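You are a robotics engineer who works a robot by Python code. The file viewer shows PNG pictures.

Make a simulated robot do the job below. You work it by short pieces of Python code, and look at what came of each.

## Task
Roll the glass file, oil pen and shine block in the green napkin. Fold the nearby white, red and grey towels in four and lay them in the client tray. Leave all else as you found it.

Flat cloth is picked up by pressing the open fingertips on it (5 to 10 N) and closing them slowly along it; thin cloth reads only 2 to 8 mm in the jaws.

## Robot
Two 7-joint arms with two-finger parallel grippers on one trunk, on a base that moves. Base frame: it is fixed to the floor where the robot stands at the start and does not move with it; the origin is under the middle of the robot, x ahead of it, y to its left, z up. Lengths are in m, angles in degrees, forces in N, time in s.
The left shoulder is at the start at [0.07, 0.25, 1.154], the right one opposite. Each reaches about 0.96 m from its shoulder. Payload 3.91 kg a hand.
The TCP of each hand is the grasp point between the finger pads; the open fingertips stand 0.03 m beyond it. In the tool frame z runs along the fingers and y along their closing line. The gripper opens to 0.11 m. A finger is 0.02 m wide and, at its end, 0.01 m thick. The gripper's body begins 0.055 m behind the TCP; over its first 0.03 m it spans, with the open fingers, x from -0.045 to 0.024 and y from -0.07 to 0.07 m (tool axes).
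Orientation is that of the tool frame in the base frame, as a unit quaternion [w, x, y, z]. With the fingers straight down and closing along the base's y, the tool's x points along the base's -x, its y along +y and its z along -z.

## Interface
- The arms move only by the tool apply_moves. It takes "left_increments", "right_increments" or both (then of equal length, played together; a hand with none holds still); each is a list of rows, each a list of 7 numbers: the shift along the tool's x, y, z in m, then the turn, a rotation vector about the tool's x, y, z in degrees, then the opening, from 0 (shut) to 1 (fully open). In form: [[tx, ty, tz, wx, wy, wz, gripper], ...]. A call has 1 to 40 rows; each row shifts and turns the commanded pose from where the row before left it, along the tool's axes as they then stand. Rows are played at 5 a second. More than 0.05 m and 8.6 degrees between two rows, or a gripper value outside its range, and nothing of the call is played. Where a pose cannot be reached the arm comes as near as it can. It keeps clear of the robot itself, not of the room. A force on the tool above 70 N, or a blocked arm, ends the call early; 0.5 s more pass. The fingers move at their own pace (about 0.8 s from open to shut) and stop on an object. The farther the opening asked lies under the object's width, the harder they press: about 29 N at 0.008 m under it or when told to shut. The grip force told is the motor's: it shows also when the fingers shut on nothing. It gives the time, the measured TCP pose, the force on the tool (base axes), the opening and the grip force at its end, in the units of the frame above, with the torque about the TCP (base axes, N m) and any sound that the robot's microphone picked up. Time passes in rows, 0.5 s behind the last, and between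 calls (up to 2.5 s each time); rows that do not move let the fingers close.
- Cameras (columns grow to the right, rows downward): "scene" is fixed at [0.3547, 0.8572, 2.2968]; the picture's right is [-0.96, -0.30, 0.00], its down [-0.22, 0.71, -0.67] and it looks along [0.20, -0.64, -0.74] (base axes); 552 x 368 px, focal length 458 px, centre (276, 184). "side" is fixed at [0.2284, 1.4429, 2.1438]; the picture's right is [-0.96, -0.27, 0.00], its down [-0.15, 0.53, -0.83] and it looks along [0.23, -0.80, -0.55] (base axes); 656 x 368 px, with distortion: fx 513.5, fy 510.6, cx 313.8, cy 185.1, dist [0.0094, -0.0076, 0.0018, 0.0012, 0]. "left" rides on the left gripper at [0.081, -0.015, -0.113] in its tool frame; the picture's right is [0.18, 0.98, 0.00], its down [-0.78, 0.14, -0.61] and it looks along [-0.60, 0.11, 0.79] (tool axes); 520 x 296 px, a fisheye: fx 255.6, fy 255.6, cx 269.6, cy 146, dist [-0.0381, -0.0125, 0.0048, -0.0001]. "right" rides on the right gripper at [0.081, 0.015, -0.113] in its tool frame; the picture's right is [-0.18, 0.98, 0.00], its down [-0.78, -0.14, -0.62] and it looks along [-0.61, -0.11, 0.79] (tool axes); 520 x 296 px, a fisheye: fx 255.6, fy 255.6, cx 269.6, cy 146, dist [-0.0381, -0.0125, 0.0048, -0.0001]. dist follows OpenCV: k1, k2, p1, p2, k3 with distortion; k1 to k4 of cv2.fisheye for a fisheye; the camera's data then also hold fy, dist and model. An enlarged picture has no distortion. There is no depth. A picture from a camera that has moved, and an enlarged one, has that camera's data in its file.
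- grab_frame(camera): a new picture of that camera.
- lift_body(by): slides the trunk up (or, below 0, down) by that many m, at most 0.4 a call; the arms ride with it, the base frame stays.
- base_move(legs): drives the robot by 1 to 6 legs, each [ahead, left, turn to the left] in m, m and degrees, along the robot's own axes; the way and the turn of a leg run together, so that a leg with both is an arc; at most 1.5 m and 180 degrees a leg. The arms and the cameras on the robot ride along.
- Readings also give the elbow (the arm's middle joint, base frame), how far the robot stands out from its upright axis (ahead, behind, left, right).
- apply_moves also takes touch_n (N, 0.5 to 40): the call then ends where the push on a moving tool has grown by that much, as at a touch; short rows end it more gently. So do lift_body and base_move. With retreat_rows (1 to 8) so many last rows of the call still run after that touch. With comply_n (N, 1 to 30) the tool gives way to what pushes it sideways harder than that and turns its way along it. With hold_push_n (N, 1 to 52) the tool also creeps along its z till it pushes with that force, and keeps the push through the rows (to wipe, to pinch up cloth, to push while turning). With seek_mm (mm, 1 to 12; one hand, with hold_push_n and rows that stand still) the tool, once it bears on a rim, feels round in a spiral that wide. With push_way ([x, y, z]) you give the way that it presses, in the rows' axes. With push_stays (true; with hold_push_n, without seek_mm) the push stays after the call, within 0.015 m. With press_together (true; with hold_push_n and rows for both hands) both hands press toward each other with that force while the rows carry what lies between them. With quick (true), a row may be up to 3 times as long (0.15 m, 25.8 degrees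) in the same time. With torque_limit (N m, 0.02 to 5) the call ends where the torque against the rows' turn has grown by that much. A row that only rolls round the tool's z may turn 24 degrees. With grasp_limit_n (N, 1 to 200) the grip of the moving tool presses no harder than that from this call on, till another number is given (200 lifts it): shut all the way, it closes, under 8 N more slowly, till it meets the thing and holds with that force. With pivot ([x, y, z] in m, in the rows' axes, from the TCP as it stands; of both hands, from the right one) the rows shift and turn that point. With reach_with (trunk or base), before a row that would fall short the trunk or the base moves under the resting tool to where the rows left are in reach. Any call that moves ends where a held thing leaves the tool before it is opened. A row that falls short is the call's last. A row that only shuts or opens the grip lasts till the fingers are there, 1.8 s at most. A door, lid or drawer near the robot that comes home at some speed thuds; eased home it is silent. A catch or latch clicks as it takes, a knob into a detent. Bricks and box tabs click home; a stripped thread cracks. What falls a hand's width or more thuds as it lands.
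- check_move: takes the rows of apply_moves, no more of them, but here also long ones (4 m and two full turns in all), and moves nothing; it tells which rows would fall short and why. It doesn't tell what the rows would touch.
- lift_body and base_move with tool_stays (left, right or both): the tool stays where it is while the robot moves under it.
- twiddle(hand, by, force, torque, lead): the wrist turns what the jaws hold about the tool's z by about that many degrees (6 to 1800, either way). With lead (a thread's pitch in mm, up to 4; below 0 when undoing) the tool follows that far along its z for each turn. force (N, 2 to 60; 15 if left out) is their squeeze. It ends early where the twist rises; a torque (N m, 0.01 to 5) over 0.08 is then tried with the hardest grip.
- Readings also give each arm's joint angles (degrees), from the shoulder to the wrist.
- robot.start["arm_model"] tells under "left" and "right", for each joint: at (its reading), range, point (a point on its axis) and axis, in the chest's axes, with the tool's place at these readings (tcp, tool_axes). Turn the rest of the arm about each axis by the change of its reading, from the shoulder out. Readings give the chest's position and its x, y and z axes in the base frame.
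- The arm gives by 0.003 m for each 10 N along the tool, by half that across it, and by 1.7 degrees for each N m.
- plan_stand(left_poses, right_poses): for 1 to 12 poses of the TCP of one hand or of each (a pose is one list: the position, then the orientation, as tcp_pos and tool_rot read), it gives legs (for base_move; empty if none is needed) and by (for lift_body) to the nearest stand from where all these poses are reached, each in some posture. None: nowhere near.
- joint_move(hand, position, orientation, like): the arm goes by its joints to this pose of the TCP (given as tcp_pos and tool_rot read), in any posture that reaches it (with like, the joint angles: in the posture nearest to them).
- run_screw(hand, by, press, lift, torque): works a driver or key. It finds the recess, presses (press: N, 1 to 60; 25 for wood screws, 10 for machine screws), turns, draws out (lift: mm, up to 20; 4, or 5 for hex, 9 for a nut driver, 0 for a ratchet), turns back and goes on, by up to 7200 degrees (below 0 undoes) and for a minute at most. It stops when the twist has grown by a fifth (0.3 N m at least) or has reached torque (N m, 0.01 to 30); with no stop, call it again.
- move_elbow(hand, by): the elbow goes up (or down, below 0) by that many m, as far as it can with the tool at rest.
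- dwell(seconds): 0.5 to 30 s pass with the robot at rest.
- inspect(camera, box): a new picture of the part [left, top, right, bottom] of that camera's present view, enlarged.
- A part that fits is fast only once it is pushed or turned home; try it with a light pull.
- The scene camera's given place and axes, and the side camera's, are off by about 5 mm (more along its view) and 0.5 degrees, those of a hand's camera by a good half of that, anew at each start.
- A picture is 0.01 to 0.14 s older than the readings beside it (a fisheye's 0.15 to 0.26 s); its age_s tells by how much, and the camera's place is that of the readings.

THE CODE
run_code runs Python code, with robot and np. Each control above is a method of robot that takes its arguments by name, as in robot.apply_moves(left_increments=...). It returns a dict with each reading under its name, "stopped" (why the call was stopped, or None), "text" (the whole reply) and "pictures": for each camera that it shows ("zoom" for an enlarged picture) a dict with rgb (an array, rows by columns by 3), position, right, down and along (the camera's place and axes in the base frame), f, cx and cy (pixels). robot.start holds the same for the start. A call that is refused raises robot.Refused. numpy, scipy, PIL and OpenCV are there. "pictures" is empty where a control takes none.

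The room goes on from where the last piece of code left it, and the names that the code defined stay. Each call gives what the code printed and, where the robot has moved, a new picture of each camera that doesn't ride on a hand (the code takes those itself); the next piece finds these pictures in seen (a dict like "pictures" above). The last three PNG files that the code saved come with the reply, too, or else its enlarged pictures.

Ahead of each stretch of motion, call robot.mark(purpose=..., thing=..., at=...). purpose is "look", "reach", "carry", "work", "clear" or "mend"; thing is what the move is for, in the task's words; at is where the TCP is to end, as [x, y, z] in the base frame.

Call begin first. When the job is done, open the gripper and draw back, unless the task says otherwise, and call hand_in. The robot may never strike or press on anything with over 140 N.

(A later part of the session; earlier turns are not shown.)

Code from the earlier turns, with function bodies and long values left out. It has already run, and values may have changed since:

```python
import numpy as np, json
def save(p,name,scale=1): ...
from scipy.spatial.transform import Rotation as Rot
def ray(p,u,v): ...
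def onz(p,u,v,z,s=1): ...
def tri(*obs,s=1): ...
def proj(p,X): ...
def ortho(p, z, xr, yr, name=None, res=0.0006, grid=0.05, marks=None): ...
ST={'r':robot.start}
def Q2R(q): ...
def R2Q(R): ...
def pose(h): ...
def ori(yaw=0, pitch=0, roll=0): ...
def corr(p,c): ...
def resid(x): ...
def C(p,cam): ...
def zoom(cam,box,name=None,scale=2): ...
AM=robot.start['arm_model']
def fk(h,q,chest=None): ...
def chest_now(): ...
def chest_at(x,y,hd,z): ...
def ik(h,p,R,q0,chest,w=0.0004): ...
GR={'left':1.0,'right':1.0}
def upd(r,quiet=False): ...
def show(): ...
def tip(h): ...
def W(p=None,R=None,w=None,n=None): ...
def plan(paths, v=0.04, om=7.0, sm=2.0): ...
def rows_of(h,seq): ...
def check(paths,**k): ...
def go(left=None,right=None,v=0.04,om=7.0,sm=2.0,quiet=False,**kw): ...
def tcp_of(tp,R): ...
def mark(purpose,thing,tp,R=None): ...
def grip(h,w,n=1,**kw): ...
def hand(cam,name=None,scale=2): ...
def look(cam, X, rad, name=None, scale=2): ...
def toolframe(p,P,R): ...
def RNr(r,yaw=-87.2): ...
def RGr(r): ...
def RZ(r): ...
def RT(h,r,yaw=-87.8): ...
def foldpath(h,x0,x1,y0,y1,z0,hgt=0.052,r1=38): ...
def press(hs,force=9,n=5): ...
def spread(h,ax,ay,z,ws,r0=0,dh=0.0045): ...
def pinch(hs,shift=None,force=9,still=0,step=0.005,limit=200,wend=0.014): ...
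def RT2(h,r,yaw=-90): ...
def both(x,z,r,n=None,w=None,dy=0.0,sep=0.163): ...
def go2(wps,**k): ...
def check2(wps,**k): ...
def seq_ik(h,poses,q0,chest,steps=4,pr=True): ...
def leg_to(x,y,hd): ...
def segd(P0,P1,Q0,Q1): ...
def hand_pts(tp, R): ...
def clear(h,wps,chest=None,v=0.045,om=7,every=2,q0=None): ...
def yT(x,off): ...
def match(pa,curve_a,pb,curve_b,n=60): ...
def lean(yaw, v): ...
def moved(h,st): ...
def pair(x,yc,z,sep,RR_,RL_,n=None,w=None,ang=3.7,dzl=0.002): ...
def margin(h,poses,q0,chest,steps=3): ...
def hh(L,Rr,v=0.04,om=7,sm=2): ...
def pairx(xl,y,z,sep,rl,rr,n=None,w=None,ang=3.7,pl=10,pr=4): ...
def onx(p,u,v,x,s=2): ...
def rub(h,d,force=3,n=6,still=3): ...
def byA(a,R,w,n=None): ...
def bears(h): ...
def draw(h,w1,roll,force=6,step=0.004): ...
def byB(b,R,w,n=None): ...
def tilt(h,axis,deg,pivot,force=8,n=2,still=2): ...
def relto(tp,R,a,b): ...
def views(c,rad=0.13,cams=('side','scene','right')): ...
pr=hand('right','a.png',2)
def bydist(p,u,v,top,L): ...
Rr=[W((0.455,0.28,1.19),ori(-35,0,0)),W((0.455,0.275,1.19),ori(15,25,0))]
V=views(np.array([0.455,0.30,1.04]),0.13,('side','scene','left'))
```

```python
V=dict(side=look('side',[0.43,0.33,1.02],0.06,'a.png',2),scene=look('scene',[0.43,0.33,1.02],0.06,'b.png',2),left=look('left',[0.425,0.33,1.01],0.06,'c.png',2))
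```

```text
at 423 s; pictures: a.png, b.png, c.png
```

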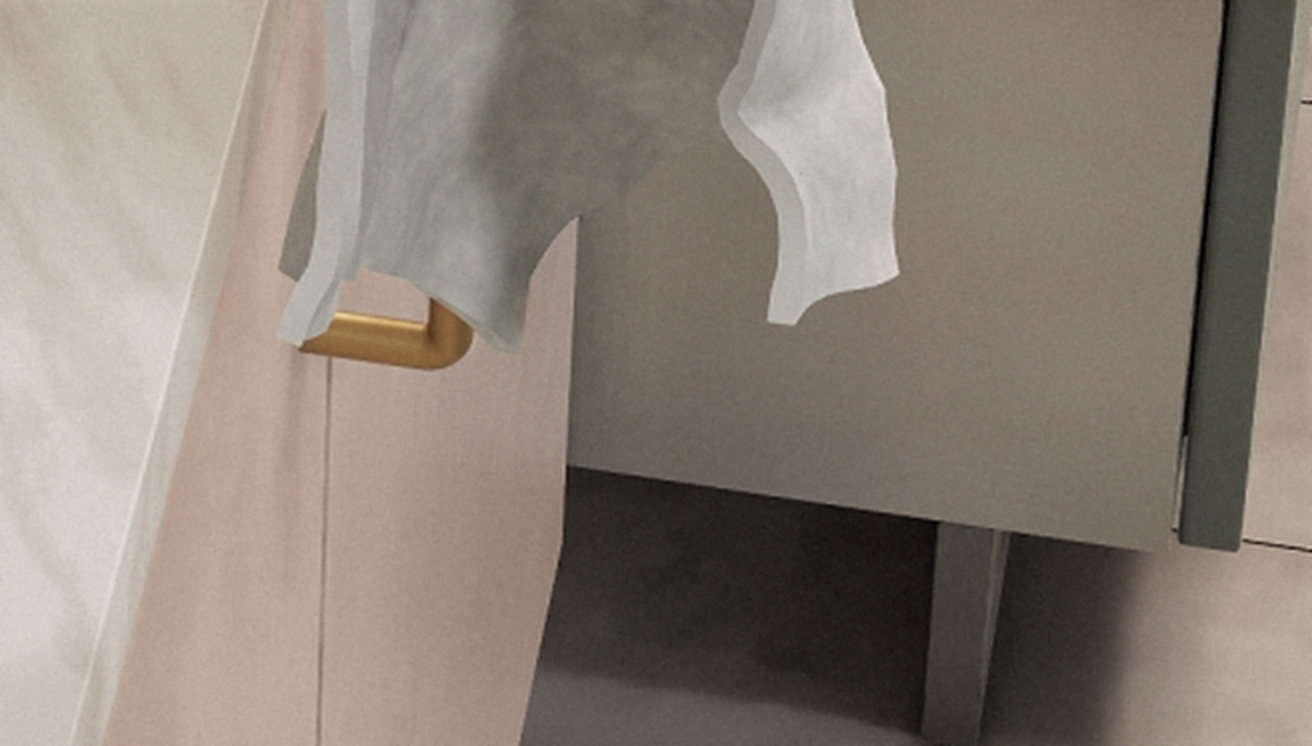

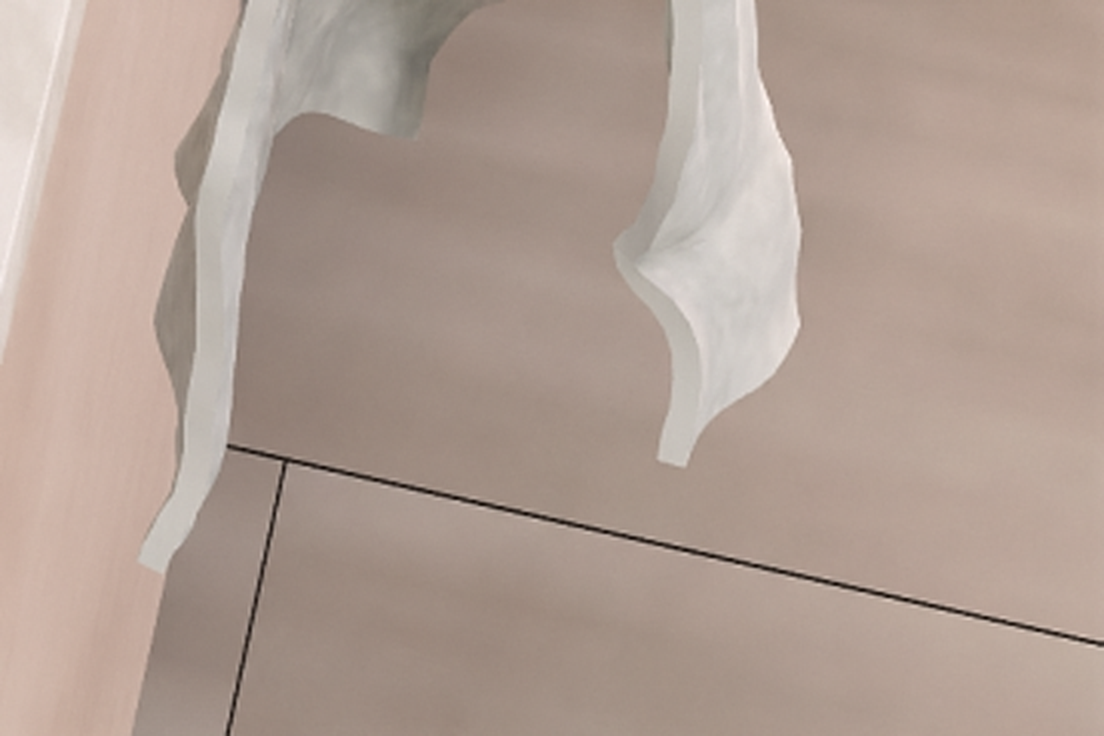

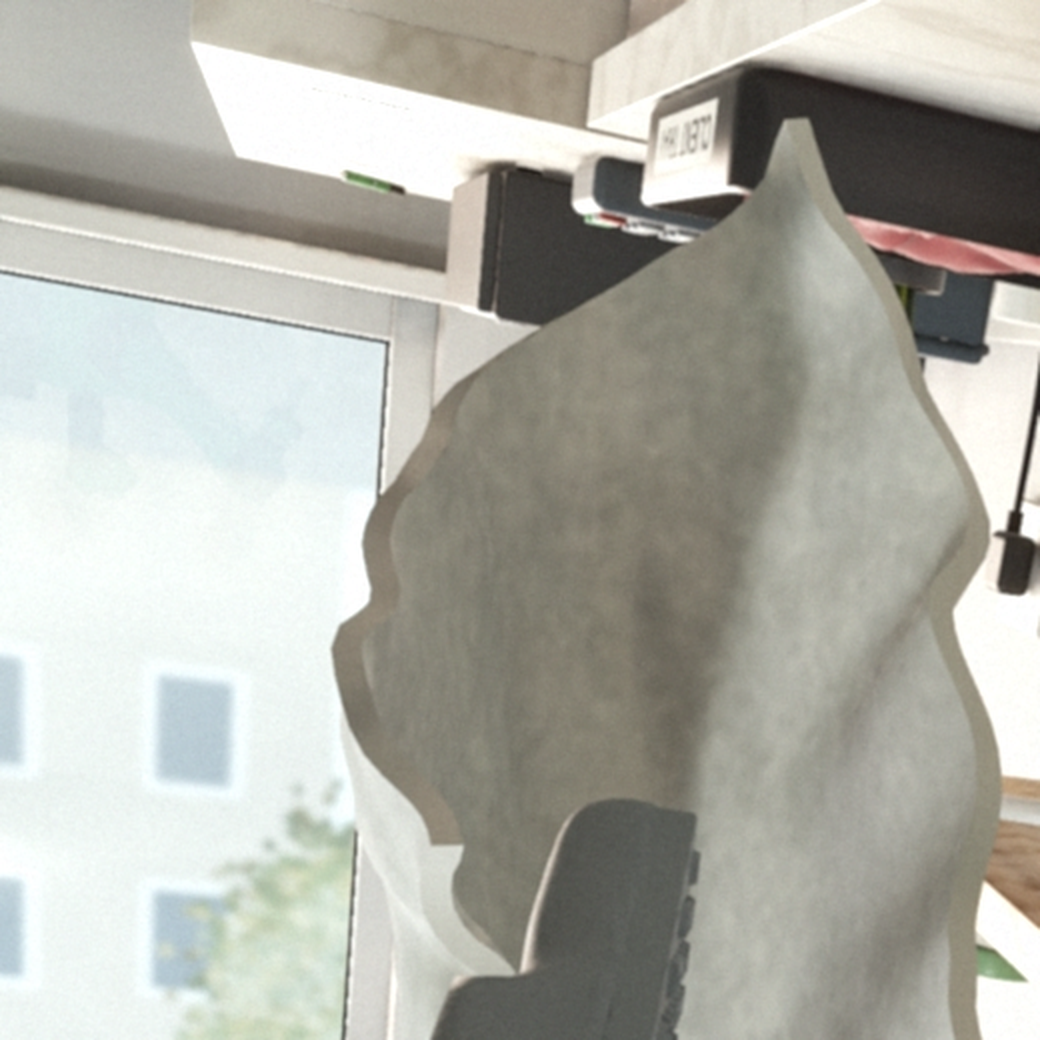

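```python
P,e=tri((V['side'],782,323),(V['scene'],672,464),(V['left'],447,845),s=2);print('P',P,e)
K,e=tri((V['side'],728,100),(V['scene'],622,250),s=2);print('kink',K,e)
Lo,e=tri((V['side'],897,272),(V['scene'],797,325),(V['left'],335,645),s=2);print('low',Lo,e)
print(np.linalg.norm(P-tip('right')))
```

```text
P [0.4112 0.3344 1.0433] [0.0013, 0.0016, 0.0015]
kink [0.4262 0.3133 1.0662] [0.0005, 0.0005]
low [0.3988 0.2994 1.0243] [0.001, 0.0016, 0.0016]
0.16402745646086822
at 423 s; pictures: none, as the robot has not moved
```

```python
Rl=ori(-84,68,-10)
print(Rl.as_matrix().round(2))
Rl=ori(-84,68,0)*Rot.from_euler('z',-12,degrees=True);print(Rl.as_matrix().round(2))
Rl=ori(-84,68,0)*Rot.from_euler('z',12,degrees=True);print(Rl.as_matrix().round(2))
```

```text
[[-0.04  1.   -0.08]
 [ 0.37 -0.06 -0.93]
 [-0.93 -0.07 -0.37]]
[[-0.25  0.96  0.1 ]
 [ 0.34  0.18 -0.92]
 [-0.91 -0.19 -0.37]]
[[ 0.17  0.98  0.1 ]
 [ 0.39  0.02 -0.92]
 [-0.91  0.19 -0.37]]
at 423 s; pictures: none, as the robot has not moved
```

```python
Rl=ori(-84,68,0)*Rot.from_euler('z',-15,degrees=True)
T=P+Rl.apply([-0.011,0.0,0.021])+[0.0,0,0];print(T)
L=[W(T-Rl.apply([0,0,0.055]),Rl,0.04),W(T,Rl,0.04,4)]
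hh(L,[W(),W()]);check({'left':L})
mark('mend','white towel',T,Rl)
go(left=L,v=0.025)
V=dict(side=look('side',[0.43,0.33,1.05],0.06,'a.png',2),scene=look('scene',[0.43,0.33,1.05],0.06,'b.png',2),left=look('left',tip('left'),0.05,'c.png',2))
```

```text
[0.4165 0.3114 1.0453]
hand-hand clearance (np.float64(0.118), 8)
9 rows: every row is in reach
t 426.0 stopped None base [-0.0478, 0.3241, 24.5] chest z 1.1881
left tip [0.4155 0.3103 1.0454] z [ 0.09 -0.92 -0.37] y [ 0.95  0.19 -0.24] F [0.9, 0.4, -0.1] w 0.0406 gf 0.0 q [69.2, 17.1, -76.5, 107.6, 105.8, -40.6, -20.4] elb [0.202, 0.8229, 1.0551]
right tip [0.4549 0.2748 1.1901] z [ 0.41  0.11 -0.91] y [-0.26  0.97 -0.  ] F [0.2, 0.0, -0.1] w 0.0035 gf 9.4 q [144.9, 58.6, -110.4, 134.2, -76.5, 87.7, -99.2] elb [0.3801, -0.118, 1.368]
  > left joints allow a turn about the tool's z of: [150.0, -230.0]
at 426 s; pictures: scene, side, a.png, b.png, c.png
```

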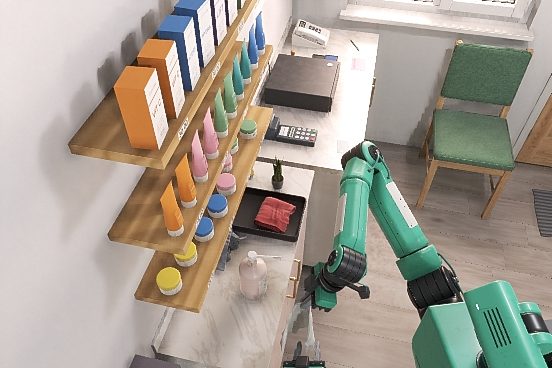

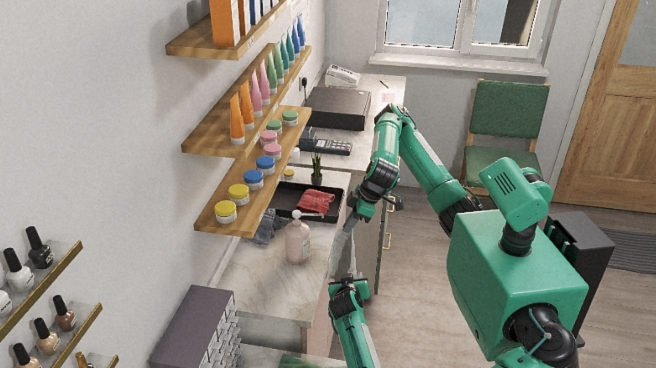

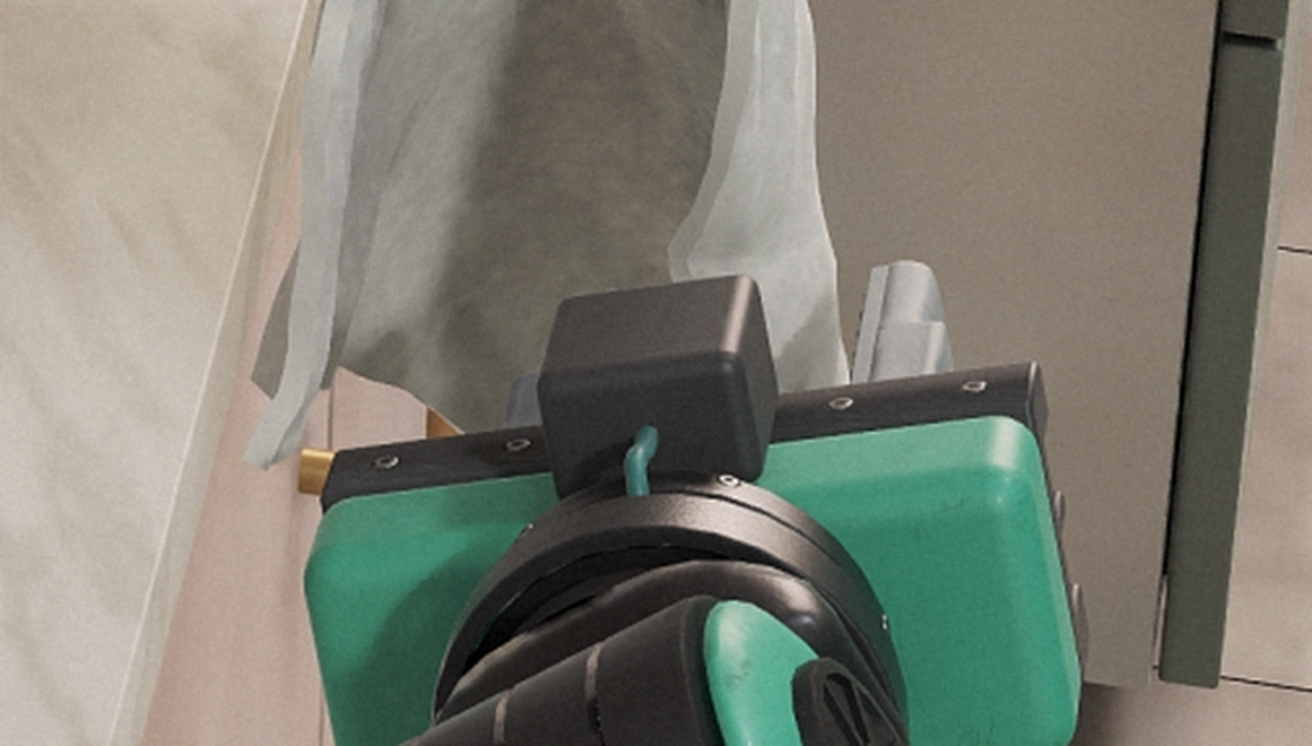

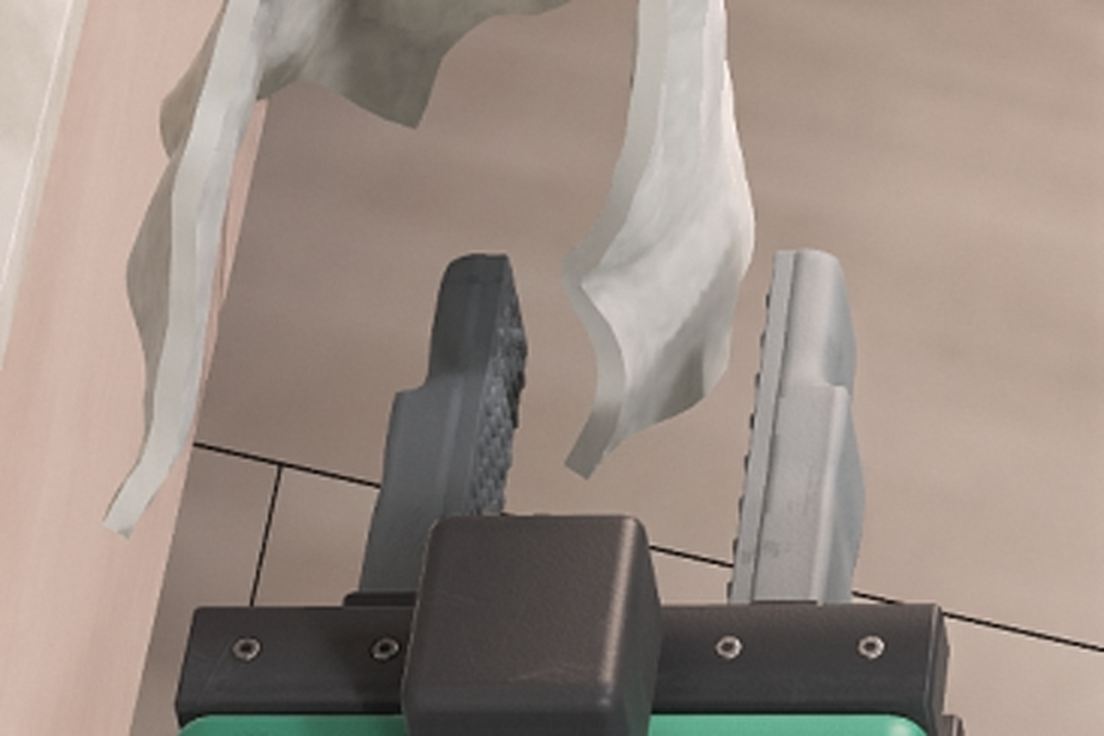

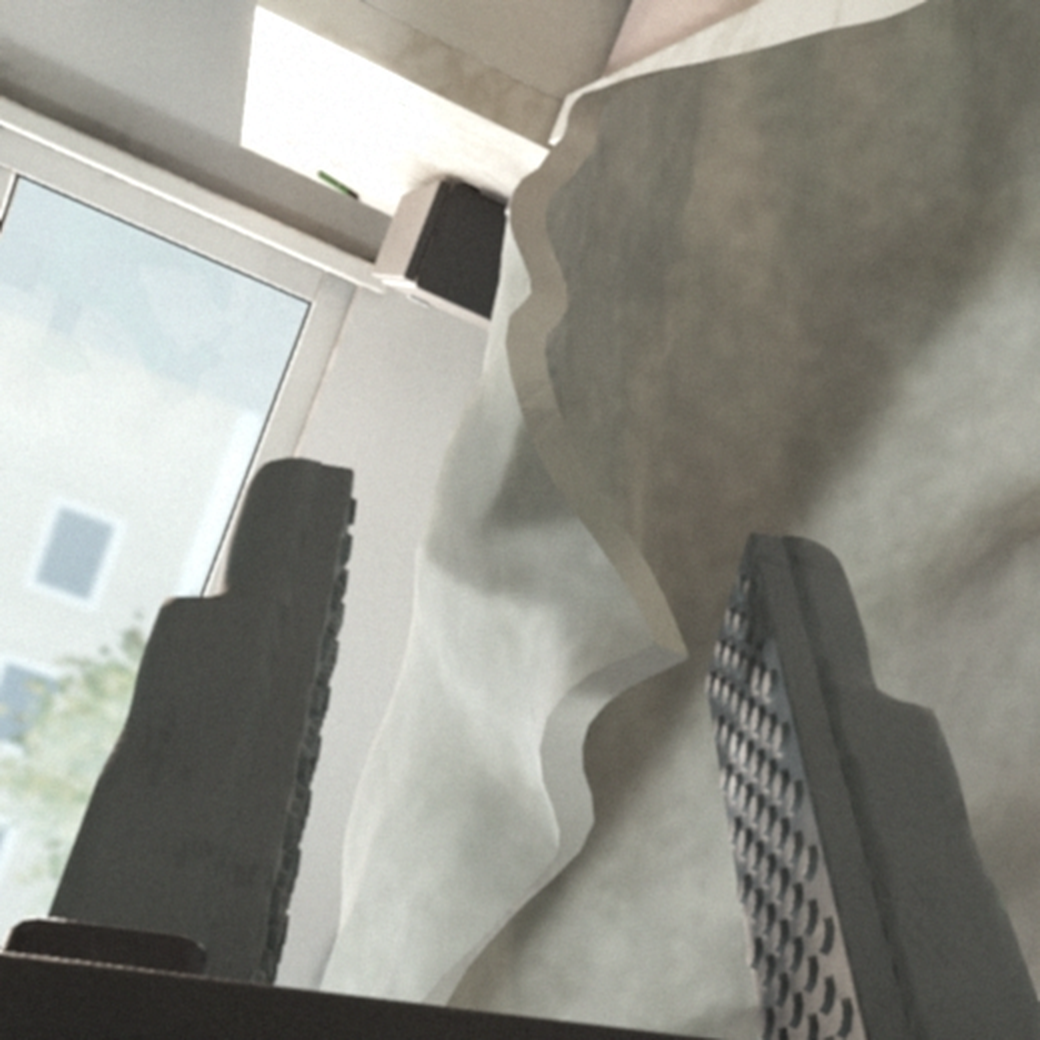

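```python
X,e=tri((V['scene'],577,470),(V['left'],672,653),s=2);d=pose('left')[1].inv().apply(X-tip('left'));print(X,e,d)
g=GR['left']
r=robot.apply_moves(left_increments=[[0,0.001,-0.001,0,0,0,g*0.6],[0,0.001,-0.001,0,0,0,g*0.25],[0,0,0,0,0,0,0]],grasp_limit_n=200);GR['left']=0.0;upd(r)
V=dict(scene=look('scene',[0.43,0.33,1.05],0.06,'b.png',2),left=look('left',tip('left'),0.05,'c.png',2))
```

```text
[0.424  0.338  1.0455] [0.0007, 0.0007] [ 0.0066  0.0134 -0.0248]
t 427.6 stopped None base [-0.0478, 0.3241, 24.5] chest z 1.1881
left tip [0.4179 0.313  1.0451] z [ 0.09 -0.92 -0.37] y [ 0.95  0.19 -0.24] F [0.6, 0.1, -0.1] w 0.0029 gf 29.0 q [69.2, 17.2, -76.2, 107.2, 106.2, -41.1, -20.7] elb [0.2011, 0.8239, 1.0551]
right tip [0.4549 0.2747 1.19  ] z [ 0.41  0.11 -0.91] y [-0.26  0.97 -0.  ] F [0.2, 0.0, -0.2] w 0.0035 gf 9.3 q [144.9, 58.6, -110.4, 134.2, -76.5, 87.7, -99.2] elb [0.3801, -0.118, 1.368]
  > left joints allow a turn about the tool's z of: [150.0, -230.0]
at 428 s; pictures: scene, side, b.png, c.png
```

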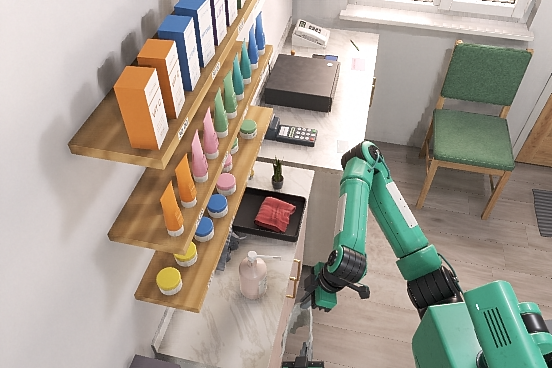

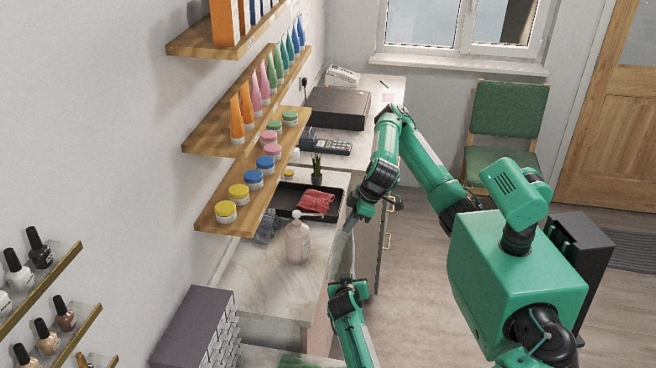

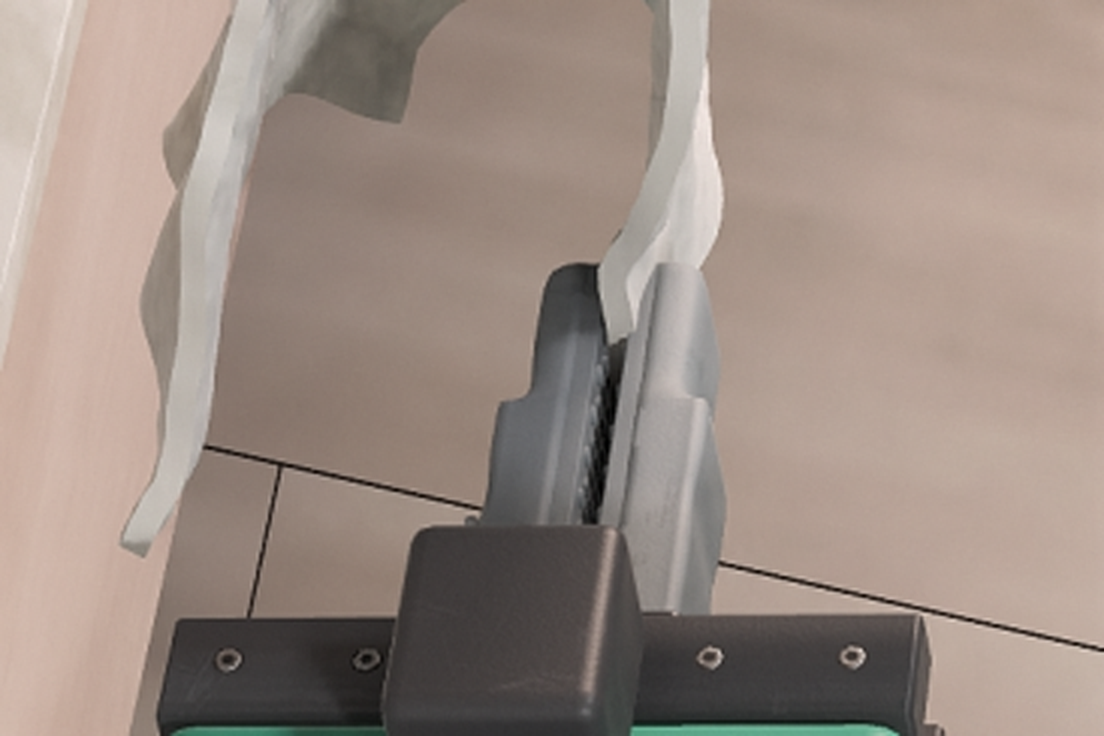

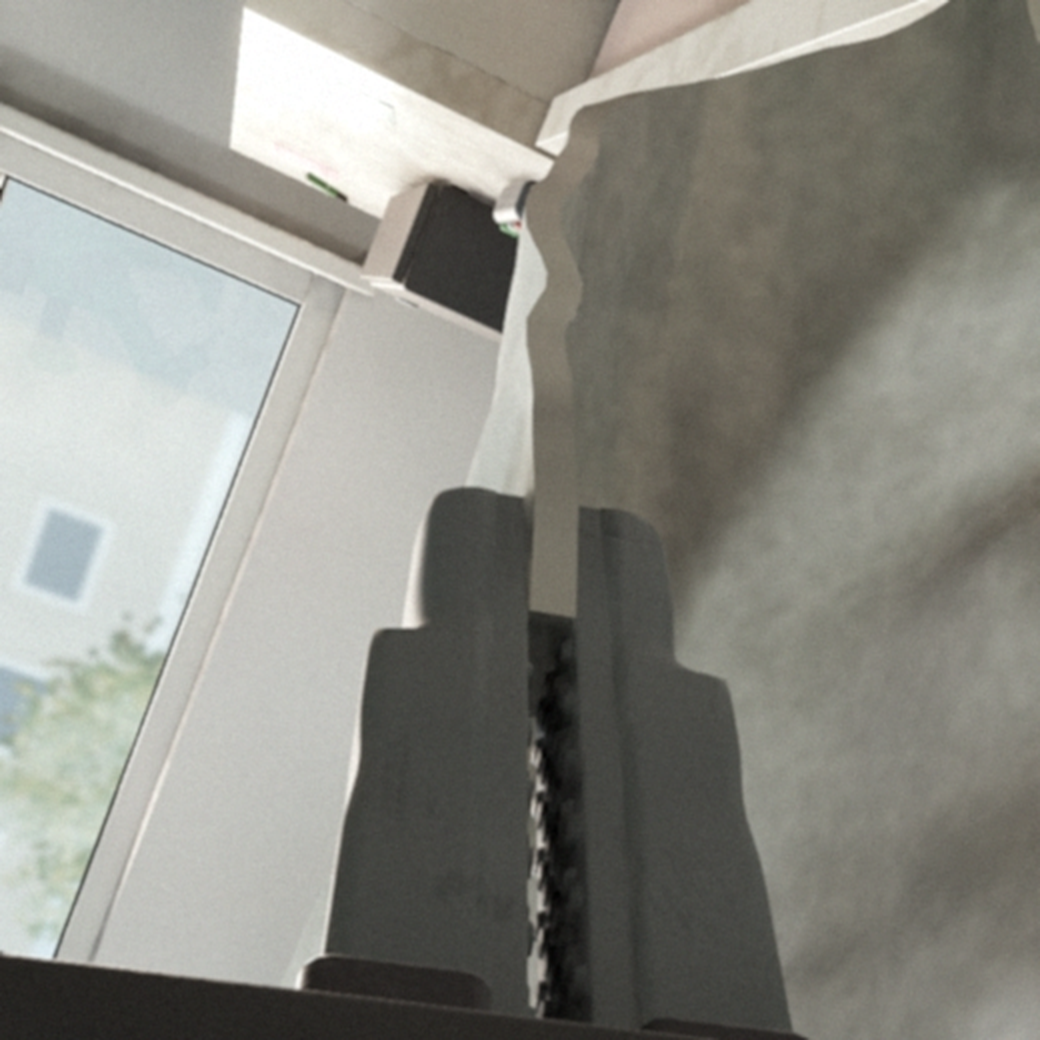

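```python
ANG=3.7;ex=np.array([np.cos(np.radians(ANG)),np.sin(np.radians(ANG)),0]);ey=np.array([-ex[1],ex[0],0])
def Rc(roll,ln=0,yaw=ANG-90): return ori(yaw,0,roll)*Rot.from_euler('y',-ln,degrees=True)
print(Rc(0,8).as_matrix().round(2),ori(ANG-90,8,0).as_matrix().round(2),Rc(55,8).as_matrix().round(2),sep='\n')
E0=np.array([0.283,0.78,0.7645])   # point of the table's front edge
def pr2(d,h,sep,roll,n=None,w=None,s=0.0,lnL=8,lnR=-8,rollR=None):
    c=E0+ex*d+ey*s+[0,0,h]
    return (W(c+ey*sep/2,Rc(roll,lnL),w,n),W(c-ey*sep/2-[0,0,0.0045],Rc(roll if rollR is None else rollR,lnR),w,n))
sep=0.168
A=[(W((0.41,0.42,1.09),Rc(0,45)),W((0.435,0.335,1.17),ori(-30,10,0))),
   (W((0.37,0.60,1.09),Rc(0,22)),W((0.385,0.45,1.11),ori(-70,-5,0))),
   pr2(0.0,0.27,sep,0,s=-0.08),pr2(-0.04,0.20,sep,0),pr2(-0.04,0.135,sep,0)]
B=[pr2(0.04,0.125,sep,-10),pr2(0.105,0.075,sep,-15),pr2(0.075,0.085,sep,10),pr2(0.02,0.065,sep,35),pr2(-0.008,0.016,sep,55)]
ch=chest_now()
for h,k in(('left',0),('right',1)):
    print(h);seq_ik(h,[(str(i),w[k]['p'],w[k]['R']) for i,w in enumerate(A+B)],ST['r'][h+'_joint angles'],ch)
check2(A)
def checklong(wps):
    # long rows straight from waypoint to waypoint
    kw={}
    for h,k in(('left',0),('right',1)):
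        ws=[w[k] for w in wps if w[k] is not None]
        if not ws: continue
        kw[h+'_increments']=rows_of(h,[(w['p']-w['R'].apply([0,0,.03]),w['R'],GR[h]) for w in ws])
    r=robot.check_move(**kw);print(r['text'][:900])
checklong(A+B)
```

```text
[[-0.06  1.    0.01]
 [ 0.99  0.06 -0.14]
 [-0.14  0.   -0.99]]
[[-0.06  1.    0.01]
 [ 0.99  0.06 -0.14]
 [-0.14  0.   -0.99]]
[[ 0.05  0.57  0.82]
 [ 1.    0.04 -0.09]
 [-0.08  0.82 -0.57]]
left
  0          [ 84  24 -74 107 111 -65 -31] 0.0 0.0 [0.19  0.867 1.156]
  1          [ 92  40 -77 110 111 -86 -38] 0.0 0.0 [0.105 0.932 1.207]
  2          [ 91  63 -81 116 101 -94 -56] 0.0 0.0 [-0.047  0.978  1.195]
  3          [ 85  74 -85 115  96 -88 -70] 0.0 0.0 [-0.125  0.979  1.179]
  4          [ 79  73 -89 114  91 -80 -71] 0.0 0.0 [-0.121  0.978  1.165]
  5          [ 80  56 -89  95  95 -90 -72] 0.0 0.0 [-0.007  0.971  1.15 ]
  6          [ 78  43 -91  76  95 -92 -77] 0.0 0.0 [0.076 0.941 1.125]
  7          [ 74  61 -87 100  85 -68 -73] 0.0 0.0 [-0.043  0.974  1.131]
  8          [ 62  78 -89 116  66 -34 -67] 0.0 0.0 [-0.164  0.97   1.142]
  9          [ 12  78 -52 115   4  -9 -25] 0.0 0.0 [-0.22   0.947  1.099]
right
  0          [ 142   40 -116  121  -60   87  -56] 0.0 0.0 [ 0.407 -0.014  1.432]
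  1          [ 136   27 -119  118  -53   65  -12] 0.0 0.0 [0.426 0.081 1.445]
  2          [ 131   -3 -119  106  -53   48   17] 0.0 0.0 [0.385 0.284 1.444]
  3          [ 125  -17 -121   94  -55   45   21] 0.0 0.0 [0.352 0.38  1.394]
  4          [ 120  -21 -127   93  -58   39   24] 0.0 0.0 [0.348 0.406 1.361]
  5          [ 107  -10 -125   83  -53   48    4] 0.0 0.0 [0.428 0.36  1.293]
  6          [  97   -7 -125   69  -50   54  -10] 0.0 0.0 [0.451 0.35  1.222]
  7          [ 115  -22 -138   85  -66   36   21] 0.0 0.0 [0.363 0.413 1.327]
  8          [  97  -23 -124   91 -115   74   53] 0.0 0.0 [0.378 0.431 1.224]
  9          [  69  -23 -120   84 -151  104   46] 0.0 0.0 [0.353 0.421 1.047]
25 rows: every row is in reach
right hand would fall short: row 10 (row 10: the arm would meet the robot's body; short by 0.018 m and 5.0 degrees; the last pose is in reach with the trunk moved by -0.35 m; with reach_with the robot looks for a place from which the rows are in reach)
at 428 s; pictures: scene, side
```

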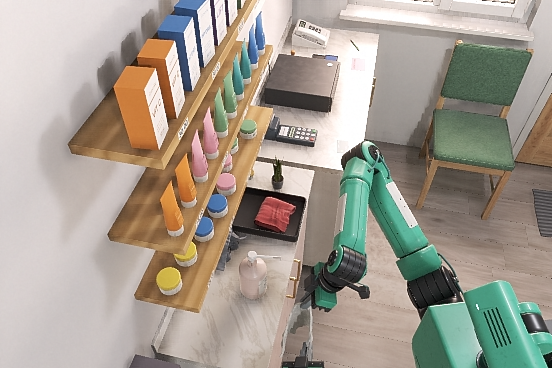

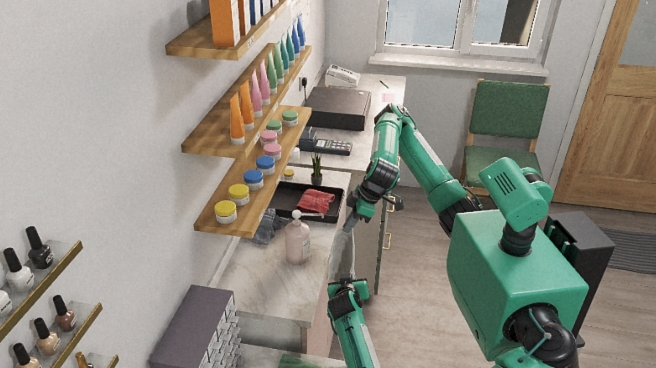

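```python
ortho(pr,0.0,(-1.2,0.6),(0.0,2.0),'a.png',res=0.002,grid=0.2)
ortho(seen['side'],0.0,(-1.2,0.6),(-1.0,1.0),'b.png',res=0.002,grid=0.2)
def Rp(th,tilt=20,yawo=0):
    # page turn: fingers point along +x, tipped down by tilt; th = roll about the fingers, 0: camera on the +y side, 90: on top, 180: on the -y side
    return Rot.from_euler('z',yawo,degrees=True)*Rc(90-tilt)*Rot.from_euler('z',th,degrees=True)
print(Rp(0).as_matrix().round(2),Rp(90).as_matrix().round(2),sep='\n')
def Wp(d,s,h,R,w=None,n=None): return W(E0+ex*d+ey*s+[0,0,h],R,w,n)
PT=[Wp(-0.005,0.085,0.003,Rp(0)),Wp(-0.005,0.06,0.06,Rp(45)),Wp(-0.005,0.0,0.09,Rp(90)),Wp(-0.005,-0.06,0.06,Rp(135)),Wp(-0.005,-0.085,0.015,Rp(180))]
for st in [(-0.17,0.55,15,1.19),(-0.27,0.70,3.7,1.19),(-0.32,0.72,3.7,1.19),(-0.30,0.60,10,1.19)]:
    ch=chest_at(*st);print(st)
    for h,k in(('left',0),('right',1)):
        ws=[w[k] for w in A[2:]+B]+(PT if h=='left' else [])
        qs=seq_ik(h,[(str(i),w['p'],w['R']) for i,w in enumerate(ws)],ST['r'][h+'_joint angles'] if h=='left' else [130,60,-110,120,-60,70,-10],ch,pr=False)
        lo,hi=np.array(AM[h]['range']).T
        print(' ',h,[int(np.min(np.minimum(q-lo,hi-q))) for q in qs],qs[7].astype(int),qs[-1].astype(int))
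```

```text
[[-0.06  0.34  0.94]
 [ 1.    0.02  0.06]
 [-0.    0.94 -0.34]]
[[ 0.34  0.06  0.94]
 [ 0.02 -1.    0.06]
 [ 0.94  0.   -0.34]]
(-0.17, 0.55, 15, 1.19)
  left [28, 23, 24, 32, 29, 40, 19, 19, 24, 16, 13, 19, 12] [ 45  59 -92 125 -14 -49   0] [  71   14 -135  117  -16  -98 -144]
  right [25, 28, 27, 31, 33, 23, 19, 8] [  87   -8 -139  113 -153   93   63] [  87   -8 -139  113 -153   93   63]
(-0.27, 0.7, 3.7, 1.19)
  left [31, 31, 32, 34, 31, 48, 26, 25, 31, 23, 17, 12, 0] [  60   42 -106  119   -8  -69   14] [  87  -14 -147  101   21  -93 -119]
  right [33, 31, 27, 33, 34, 27, 21, 0] [  95    2 -147  113 -164   74   59] [  95    2 -147  113 -164   74   59]
(-0.32, 0.72, 3.7, 1.19)
  left [30, 36, 41, 34, 29, 47, 35, 32, 35, 28, 19, 9, 0] [  64   37 -106  112   -3  -66   14] [  88  -15 -147   92   23  -85 -121]
  right [33, 31, 27, 32, 30, 26, 24, 0] [  96    6 -147  108 -164   66   55] [  96    6 -147  108 -164   66   55]
(-0.3, 0.6, 10, 1.19)
  left [28, 33, 38, 30, 26, 49, 36, 32, 36, 29, 28, 20, 7] [ 54  48 -93 112  -3 -51   0] [  83    2 -140  102    2  -86 -131]
  right [33, 31, 27, 33, 28, 25, 20, 0] [  87    6 -135  105 -164   76   47] [  87    6 -135  105 -164   76   47]
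at 428 s; pictures: a.png, b.png
```

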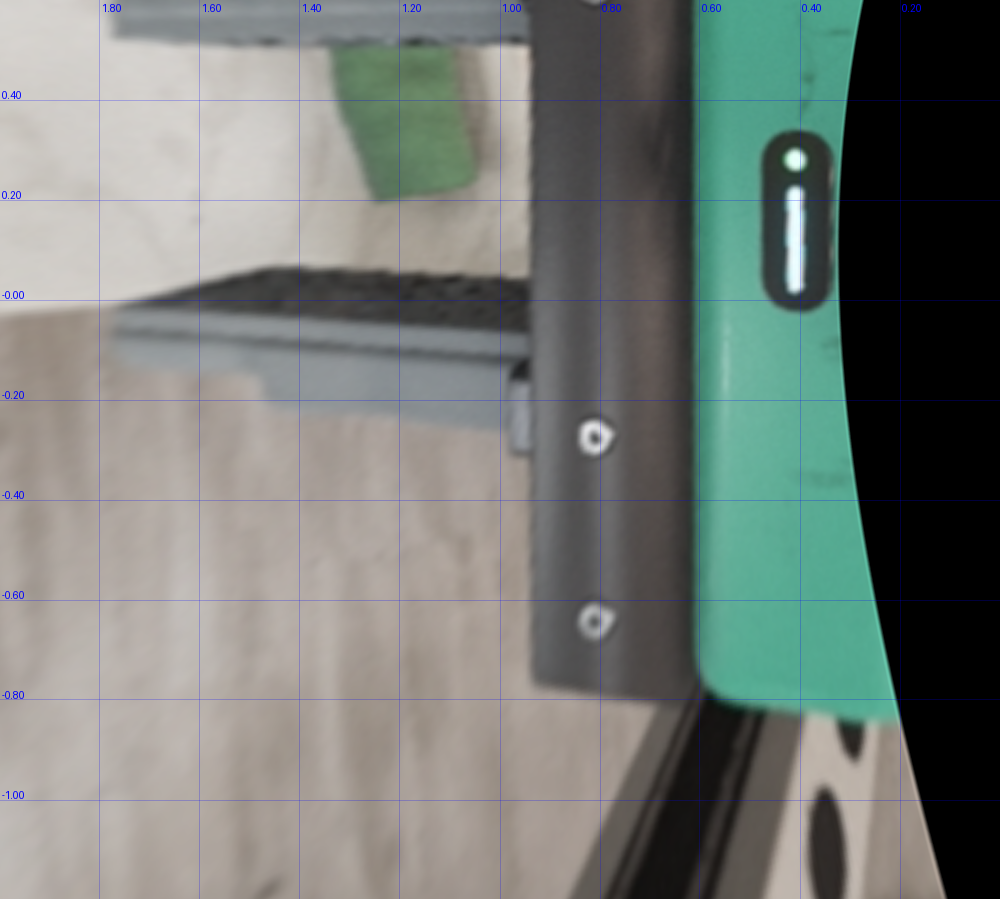

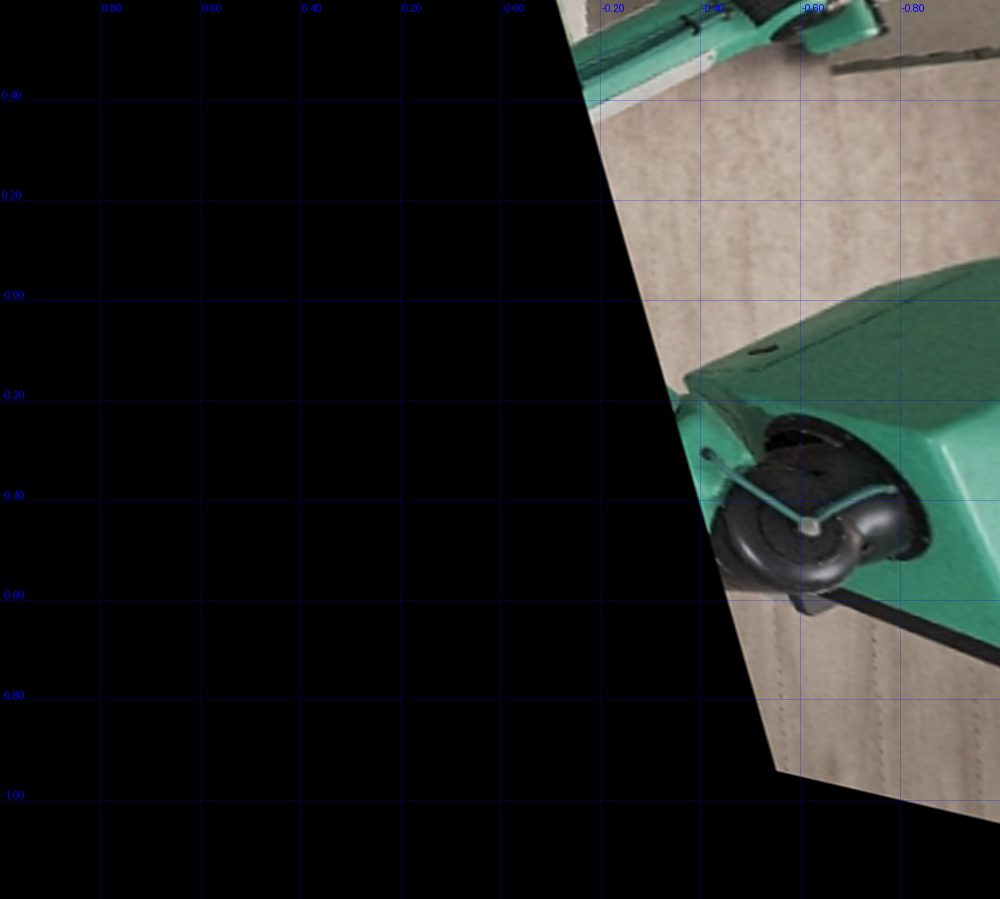

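```python
here=ST['r']['robot x, y, heading']
def tr(w,st):
    if w is None: return None
    p,R=relto(w['p'],w['R'],st,here);return W(p,R,w['w'],w['n'])
def checkat(st,wps,pre=[]):
    kw={}
    for h,k in(('left',0),('right',1)):
        ws=[w[k] for w in pre]+[tr(w[k],st) for w in wps]
        kw[h+'_increments']=rows_of(h,[(w['p']-w['R'].apply([0,0,.03]),w['R'],GR[h]) for w in ws])
    r=robot.check_move(**kw);print(st,r['text'][:600])
park=W(E0+ex*(-0.06)+ey*(-0.33)+[0,0,0.16],Rc(40,-20))
for st in [(-0.17,0.55,15),(-0.22,0.58,12),(-0.25,0.70,3.7),(-0.22,0.66,10),(-0.3,0.66,5)]:
    checkat(st,[pr2(-0.02,0.30,sep,0)]+A[3:]+B+[(w,park) for w in PT],A[:1])
```

```text
(-0.17, 0.55, 15) right hand would fall short: row 10, 11, 12, 13, 14 (row 10: joint 3, 4, 5 at its end (1 is at the shoulder); short by 0.133 m and 8.0 degrees; the last pose is in reach with the trunk moved by 0.15 m; with reach_with the robot looks for a place from which the rows are in reach)
(-0.22, 0.58, 12) right hand would fall short: row 10, 11, 12, 13, 14 (row 10: joint 3, 5 at its end (1 is at the shoulder); short by 0.184 m and 12.0 degrees; the last pose is in reach with the trunk moved by 0.1 m; with reach_with the robot looks for a place from which the rows are in reach)
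(-0.25, 0.7, 3.7) right hand would fall short: row 9, 10, 11 (row 9: joint 3, 5 at its end (1 is at the shoulder); short by 0.017 m and 5.0 degrees; another posture of the arm reaches the last pose; with reach_with the robot looks for a place from which the rows are in reach)
(-0.22, 0.66, 10) right hand would fall short: row 10, 11, 12, 13, 14 (row 10: joint 3, 5 at its end (1 is at the shoulder); short by 0.297 m and 19.0 degrees; the last pose is in reach with the trunk moved by 0.05 m; with reach_with the robot looks for a place from which the rows are in reach)
(-0.3, 0.66, 5) right hand would fall short: row 10, 11 (row 10: joint 3, 5 at its end (1 is at the shoulder); short by 0.287 m and 19.0 degrees; another posture of the arm reaches the last pose; with reach_with the robot looks for a place from which the rows are in reach)
at 428 s; pictures: scene, side
```

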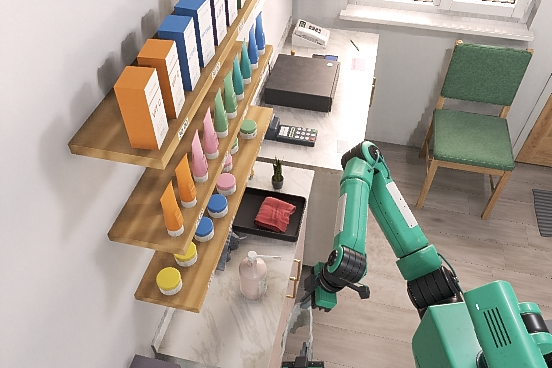

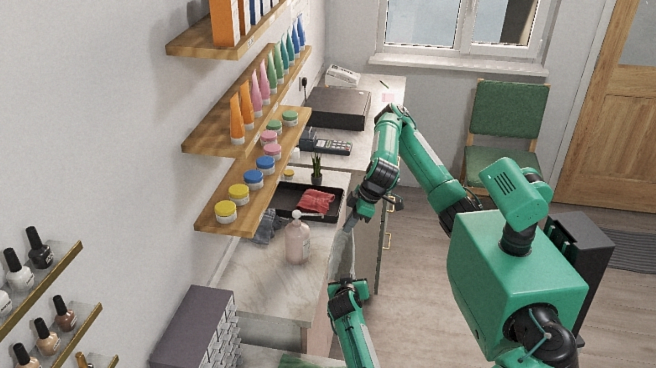

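```python
def tr(w,st):
    if w is None: return None
    p,R=relto(w['p'],w['R'],st,here);return W(p+[0,0,ST['r']['chest position'][2]-st[3]],R,w['w'],w['n'])
park=W(E0+ex*(-0.03)+ey*(-0.33)+[0,0,0.15],Rc(30,-20))
for st in [(-0.22,0.62,10,0.99),(-0.28,0.70,3.7,0.99),(-0.25,0.60,12,0.92),(-0.30,0.70,3.7,0.92),(-0.18,0.55,15,0.95)]:
    checkat(st,A[4:]+B+[(w,park) for w in PT],A[:1])
    ch=chest_at(*st)
    for h,k in(('left',0),('right',1)):
        ws=[w[k] for w in A[4:]+B]+(PT if h=='left' else [])
        qs=seq_ik(h,[(str(i),w['p'],w['R']) for i,w in enumerate(ws)],ST['r'][h+'_joint angles'] if h=='left' else [130,60,-110,120,-60,70,-10],ch,pr=False)
        lo,hi=np.array(AM[h]['range']).T
        print(' ',h,[int(np.min(np.minimum(q-lo,hi-q))) for q in qs],qs[5].astype(int),qs[-1].astype(int))
```

```text
(-0.22, 0.62, 10, 0.99) right hand would fall short: row 8, 9 (row 8: joint 4 at its end (1 is at the shoulder); short by 0.165 m and 16.0 degrees; another posture of the arm reaches the last pose; with reach_with the robot looks for a place from which the rows are in reach)
  left [21, 14, 13, 29, 15, 3, 4, 1, 3, 9, 13] [ 74  56 -91 141  19 -71  -5] [ 113   -4 -134  130   27  -94 -124]
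  right [33, 38, 34, 32, 21, 13] [ 115    6 -127  131 -141   83   52] [ 115    6 -127  131 -141   83   52]
(-0.28, 0.7, 3.7, 0.99) every row is in reach
  left [23, 16, 15, 33, 21, 9, 11, 9, 13, 19, 9] [  84   46 -100  135   21  -77    6] [ 120  -14 -138  118   40  -83 -118]
  right [38, 32, 26, 35, 26, 12] [ 107   22 -124  129 -152   75   33] [ 107   22 -124  129 -152   75   33]
(-0.25, 0.6, 12, 0.92) every row is in reach
  left [14, 8, 6, 24, 23, 8, 5, 4, 7, 11, 14] [ 84  56 -86 136  35 -69 -12] [ 125    1 -131  130   32  -83 -129]
  right [39, 30, 26, 36, 27, 15] [ 124   10 -123  129 -132   77   44] [ 124   10 -123  129 -132   77   44]
(-0.3, 0.7, 3.7, 0.92) every row is in reach
  left [17, 10, 8, 27, 26, 11, 10, 10, 15, 22, 13] [ 91  46 -95 133  33 -77   1] [ 129   -9 -134  119   44  -77 -124]
  right [35, 24, 19, 37, 31, 16] [ 116   24 -121  128 -141   70   28] [ 116   24 -121  128 -141   70   28]
(-0.18, 0.55, 15, 0.95) left hand would fall short: row 8, 9, 10, 11, 12 (row 8: joint 4 at its end (1 is at the shoulder); short by 0.018 m and 15.0 degrees; another posture of the arm reaches the last pose; with reach_with the robot looks for a place from which the rows are in reach)
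right hand would fall short: row 8, 9, 10, 11, 12 (row 8: joint 4 at its end (1 is at the shoulder); short by 0.177 m and 17.0 degrees; the last pose is in reach with the trunk moved by -0.05 m; with reach_with the robot looks for a place from which the rows are in reach)
  left [15, 9, 8, 25, 14, 1, 0, 0, 0, 0, 0] [ 74  66 -83 143  30 -63 -16] [  79   25 -102  140    3 -104 -172]
  right [35, 38, 34, 34, 22, 15] [ 128   -6 -125  129 -124   79   61] [ 128   -6 -125  129 -124   79   61]
at 428 s; pictures: scene, side
```

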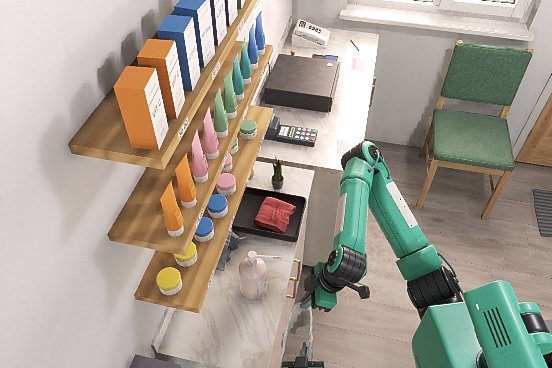

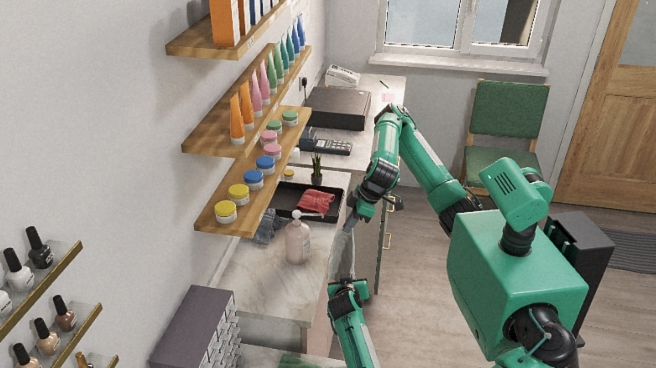

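```python
S=(-0.33,0.67,6.0,0.97)
checkat(S,A[4:]+B+[(w,park) for w in PT],A[:1])
top=[tr(w,S) for w in pr2(-0.04,0.135,0.165,0)]
print([w['p'] for w in top])
c0=(top[0]['p']+top[1]['p'])/2
A1=[(W((0.42,0.41,1.09),ori(-78,45,0)),W((0.445,0.315,1.175),ori(-25,12,0))),
    (W((0.43,0.53,1.12),ori(-72,20,0)),W((0.455,0.385,1.14),ori(-58,0,0))),tuple(top)]
check2(A1);hh([a for a,b in A1],[b for a,b in A1]);clear('right',[b for a,b in A1]);clear('left',[a for a,b in A1])
for a,b in A1: print(np.linalg.norm(a['p']-b['p']))
```

```text
(-0.33, 0.67, 6.0, 0.97) every row is in reach
[array([0.4304, 0.6842, 1.1176]), array([0.4928, 0.5314, 1.1131])]
17 rows: every row is in reach
hand-hand clearance (np.float64(0.035), 12)
end q [ 125.   21. -117.   94.  -54.   70.  -27.] joint margin 11.0
   nozzle (np.float64(0.233), 'hand', 0, array([ 0.385, -0.114,  1.371]))
   lotion (np.float64(0.281), 'hand', 0, array([ 0.385, -0.114,  1.371]))
   shelf (np.float64(0.166), 'hand', 14, array([0.455, 0.108, 1.41 ]))
   plant (np.float64(0.457), 'upper', 0, array([ 0.385, -0.114,  1.371]))
   roll (np.float64(0.305), 'hand', 16, array([0.461, 0.142, 1.4  ]))
   counter (np.float64(0.259), 'hand', 12, array([0.437, 0.041, 1.42 ]))
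   chest (np.float64(0.223), 'hand', 16, array([0.461, 0.142, 1.4  ]))
   rim (np.float64(0.421), 'upper', 0, array([ 0.385, -0.114,  1.371]))
end q [102.  36. -84.  97. 105. -94. -30.] joint margin 21.0
   nozzle (np.float64(0.267), 'hand', 0, array([0.202, 0.827, 1.063]))
   lotion (np.float64(0.282), 'hand', 0, array([0.202, 0.827, 1.063]))
   shelf (np.float64(0.233), 'hand', 2, array([0.2  , 0.85 , 1.116]))
   plant (np.float64(0.73), 'hand', 0, array([0.202, 0.827, 1.063]))
   roll (np.float64(0.193), 'hand', 0, array([0.202, 0.827, 1.063]))
   counter (np.float64(0.194), 'hand', 0, array([0.202, 0.827, 1.063]))
   chest (np.float64(0.256), 'hand', 0, array([0.202, 0.827, 1.063]))
   rim (np.float64(0.481), 'hand', 0, array([0.202, 0.827, 1.063]))
0.12990381056766576
0.14849242404917498
0.16506135223001167
at 428 s; pictures: scene, side
```

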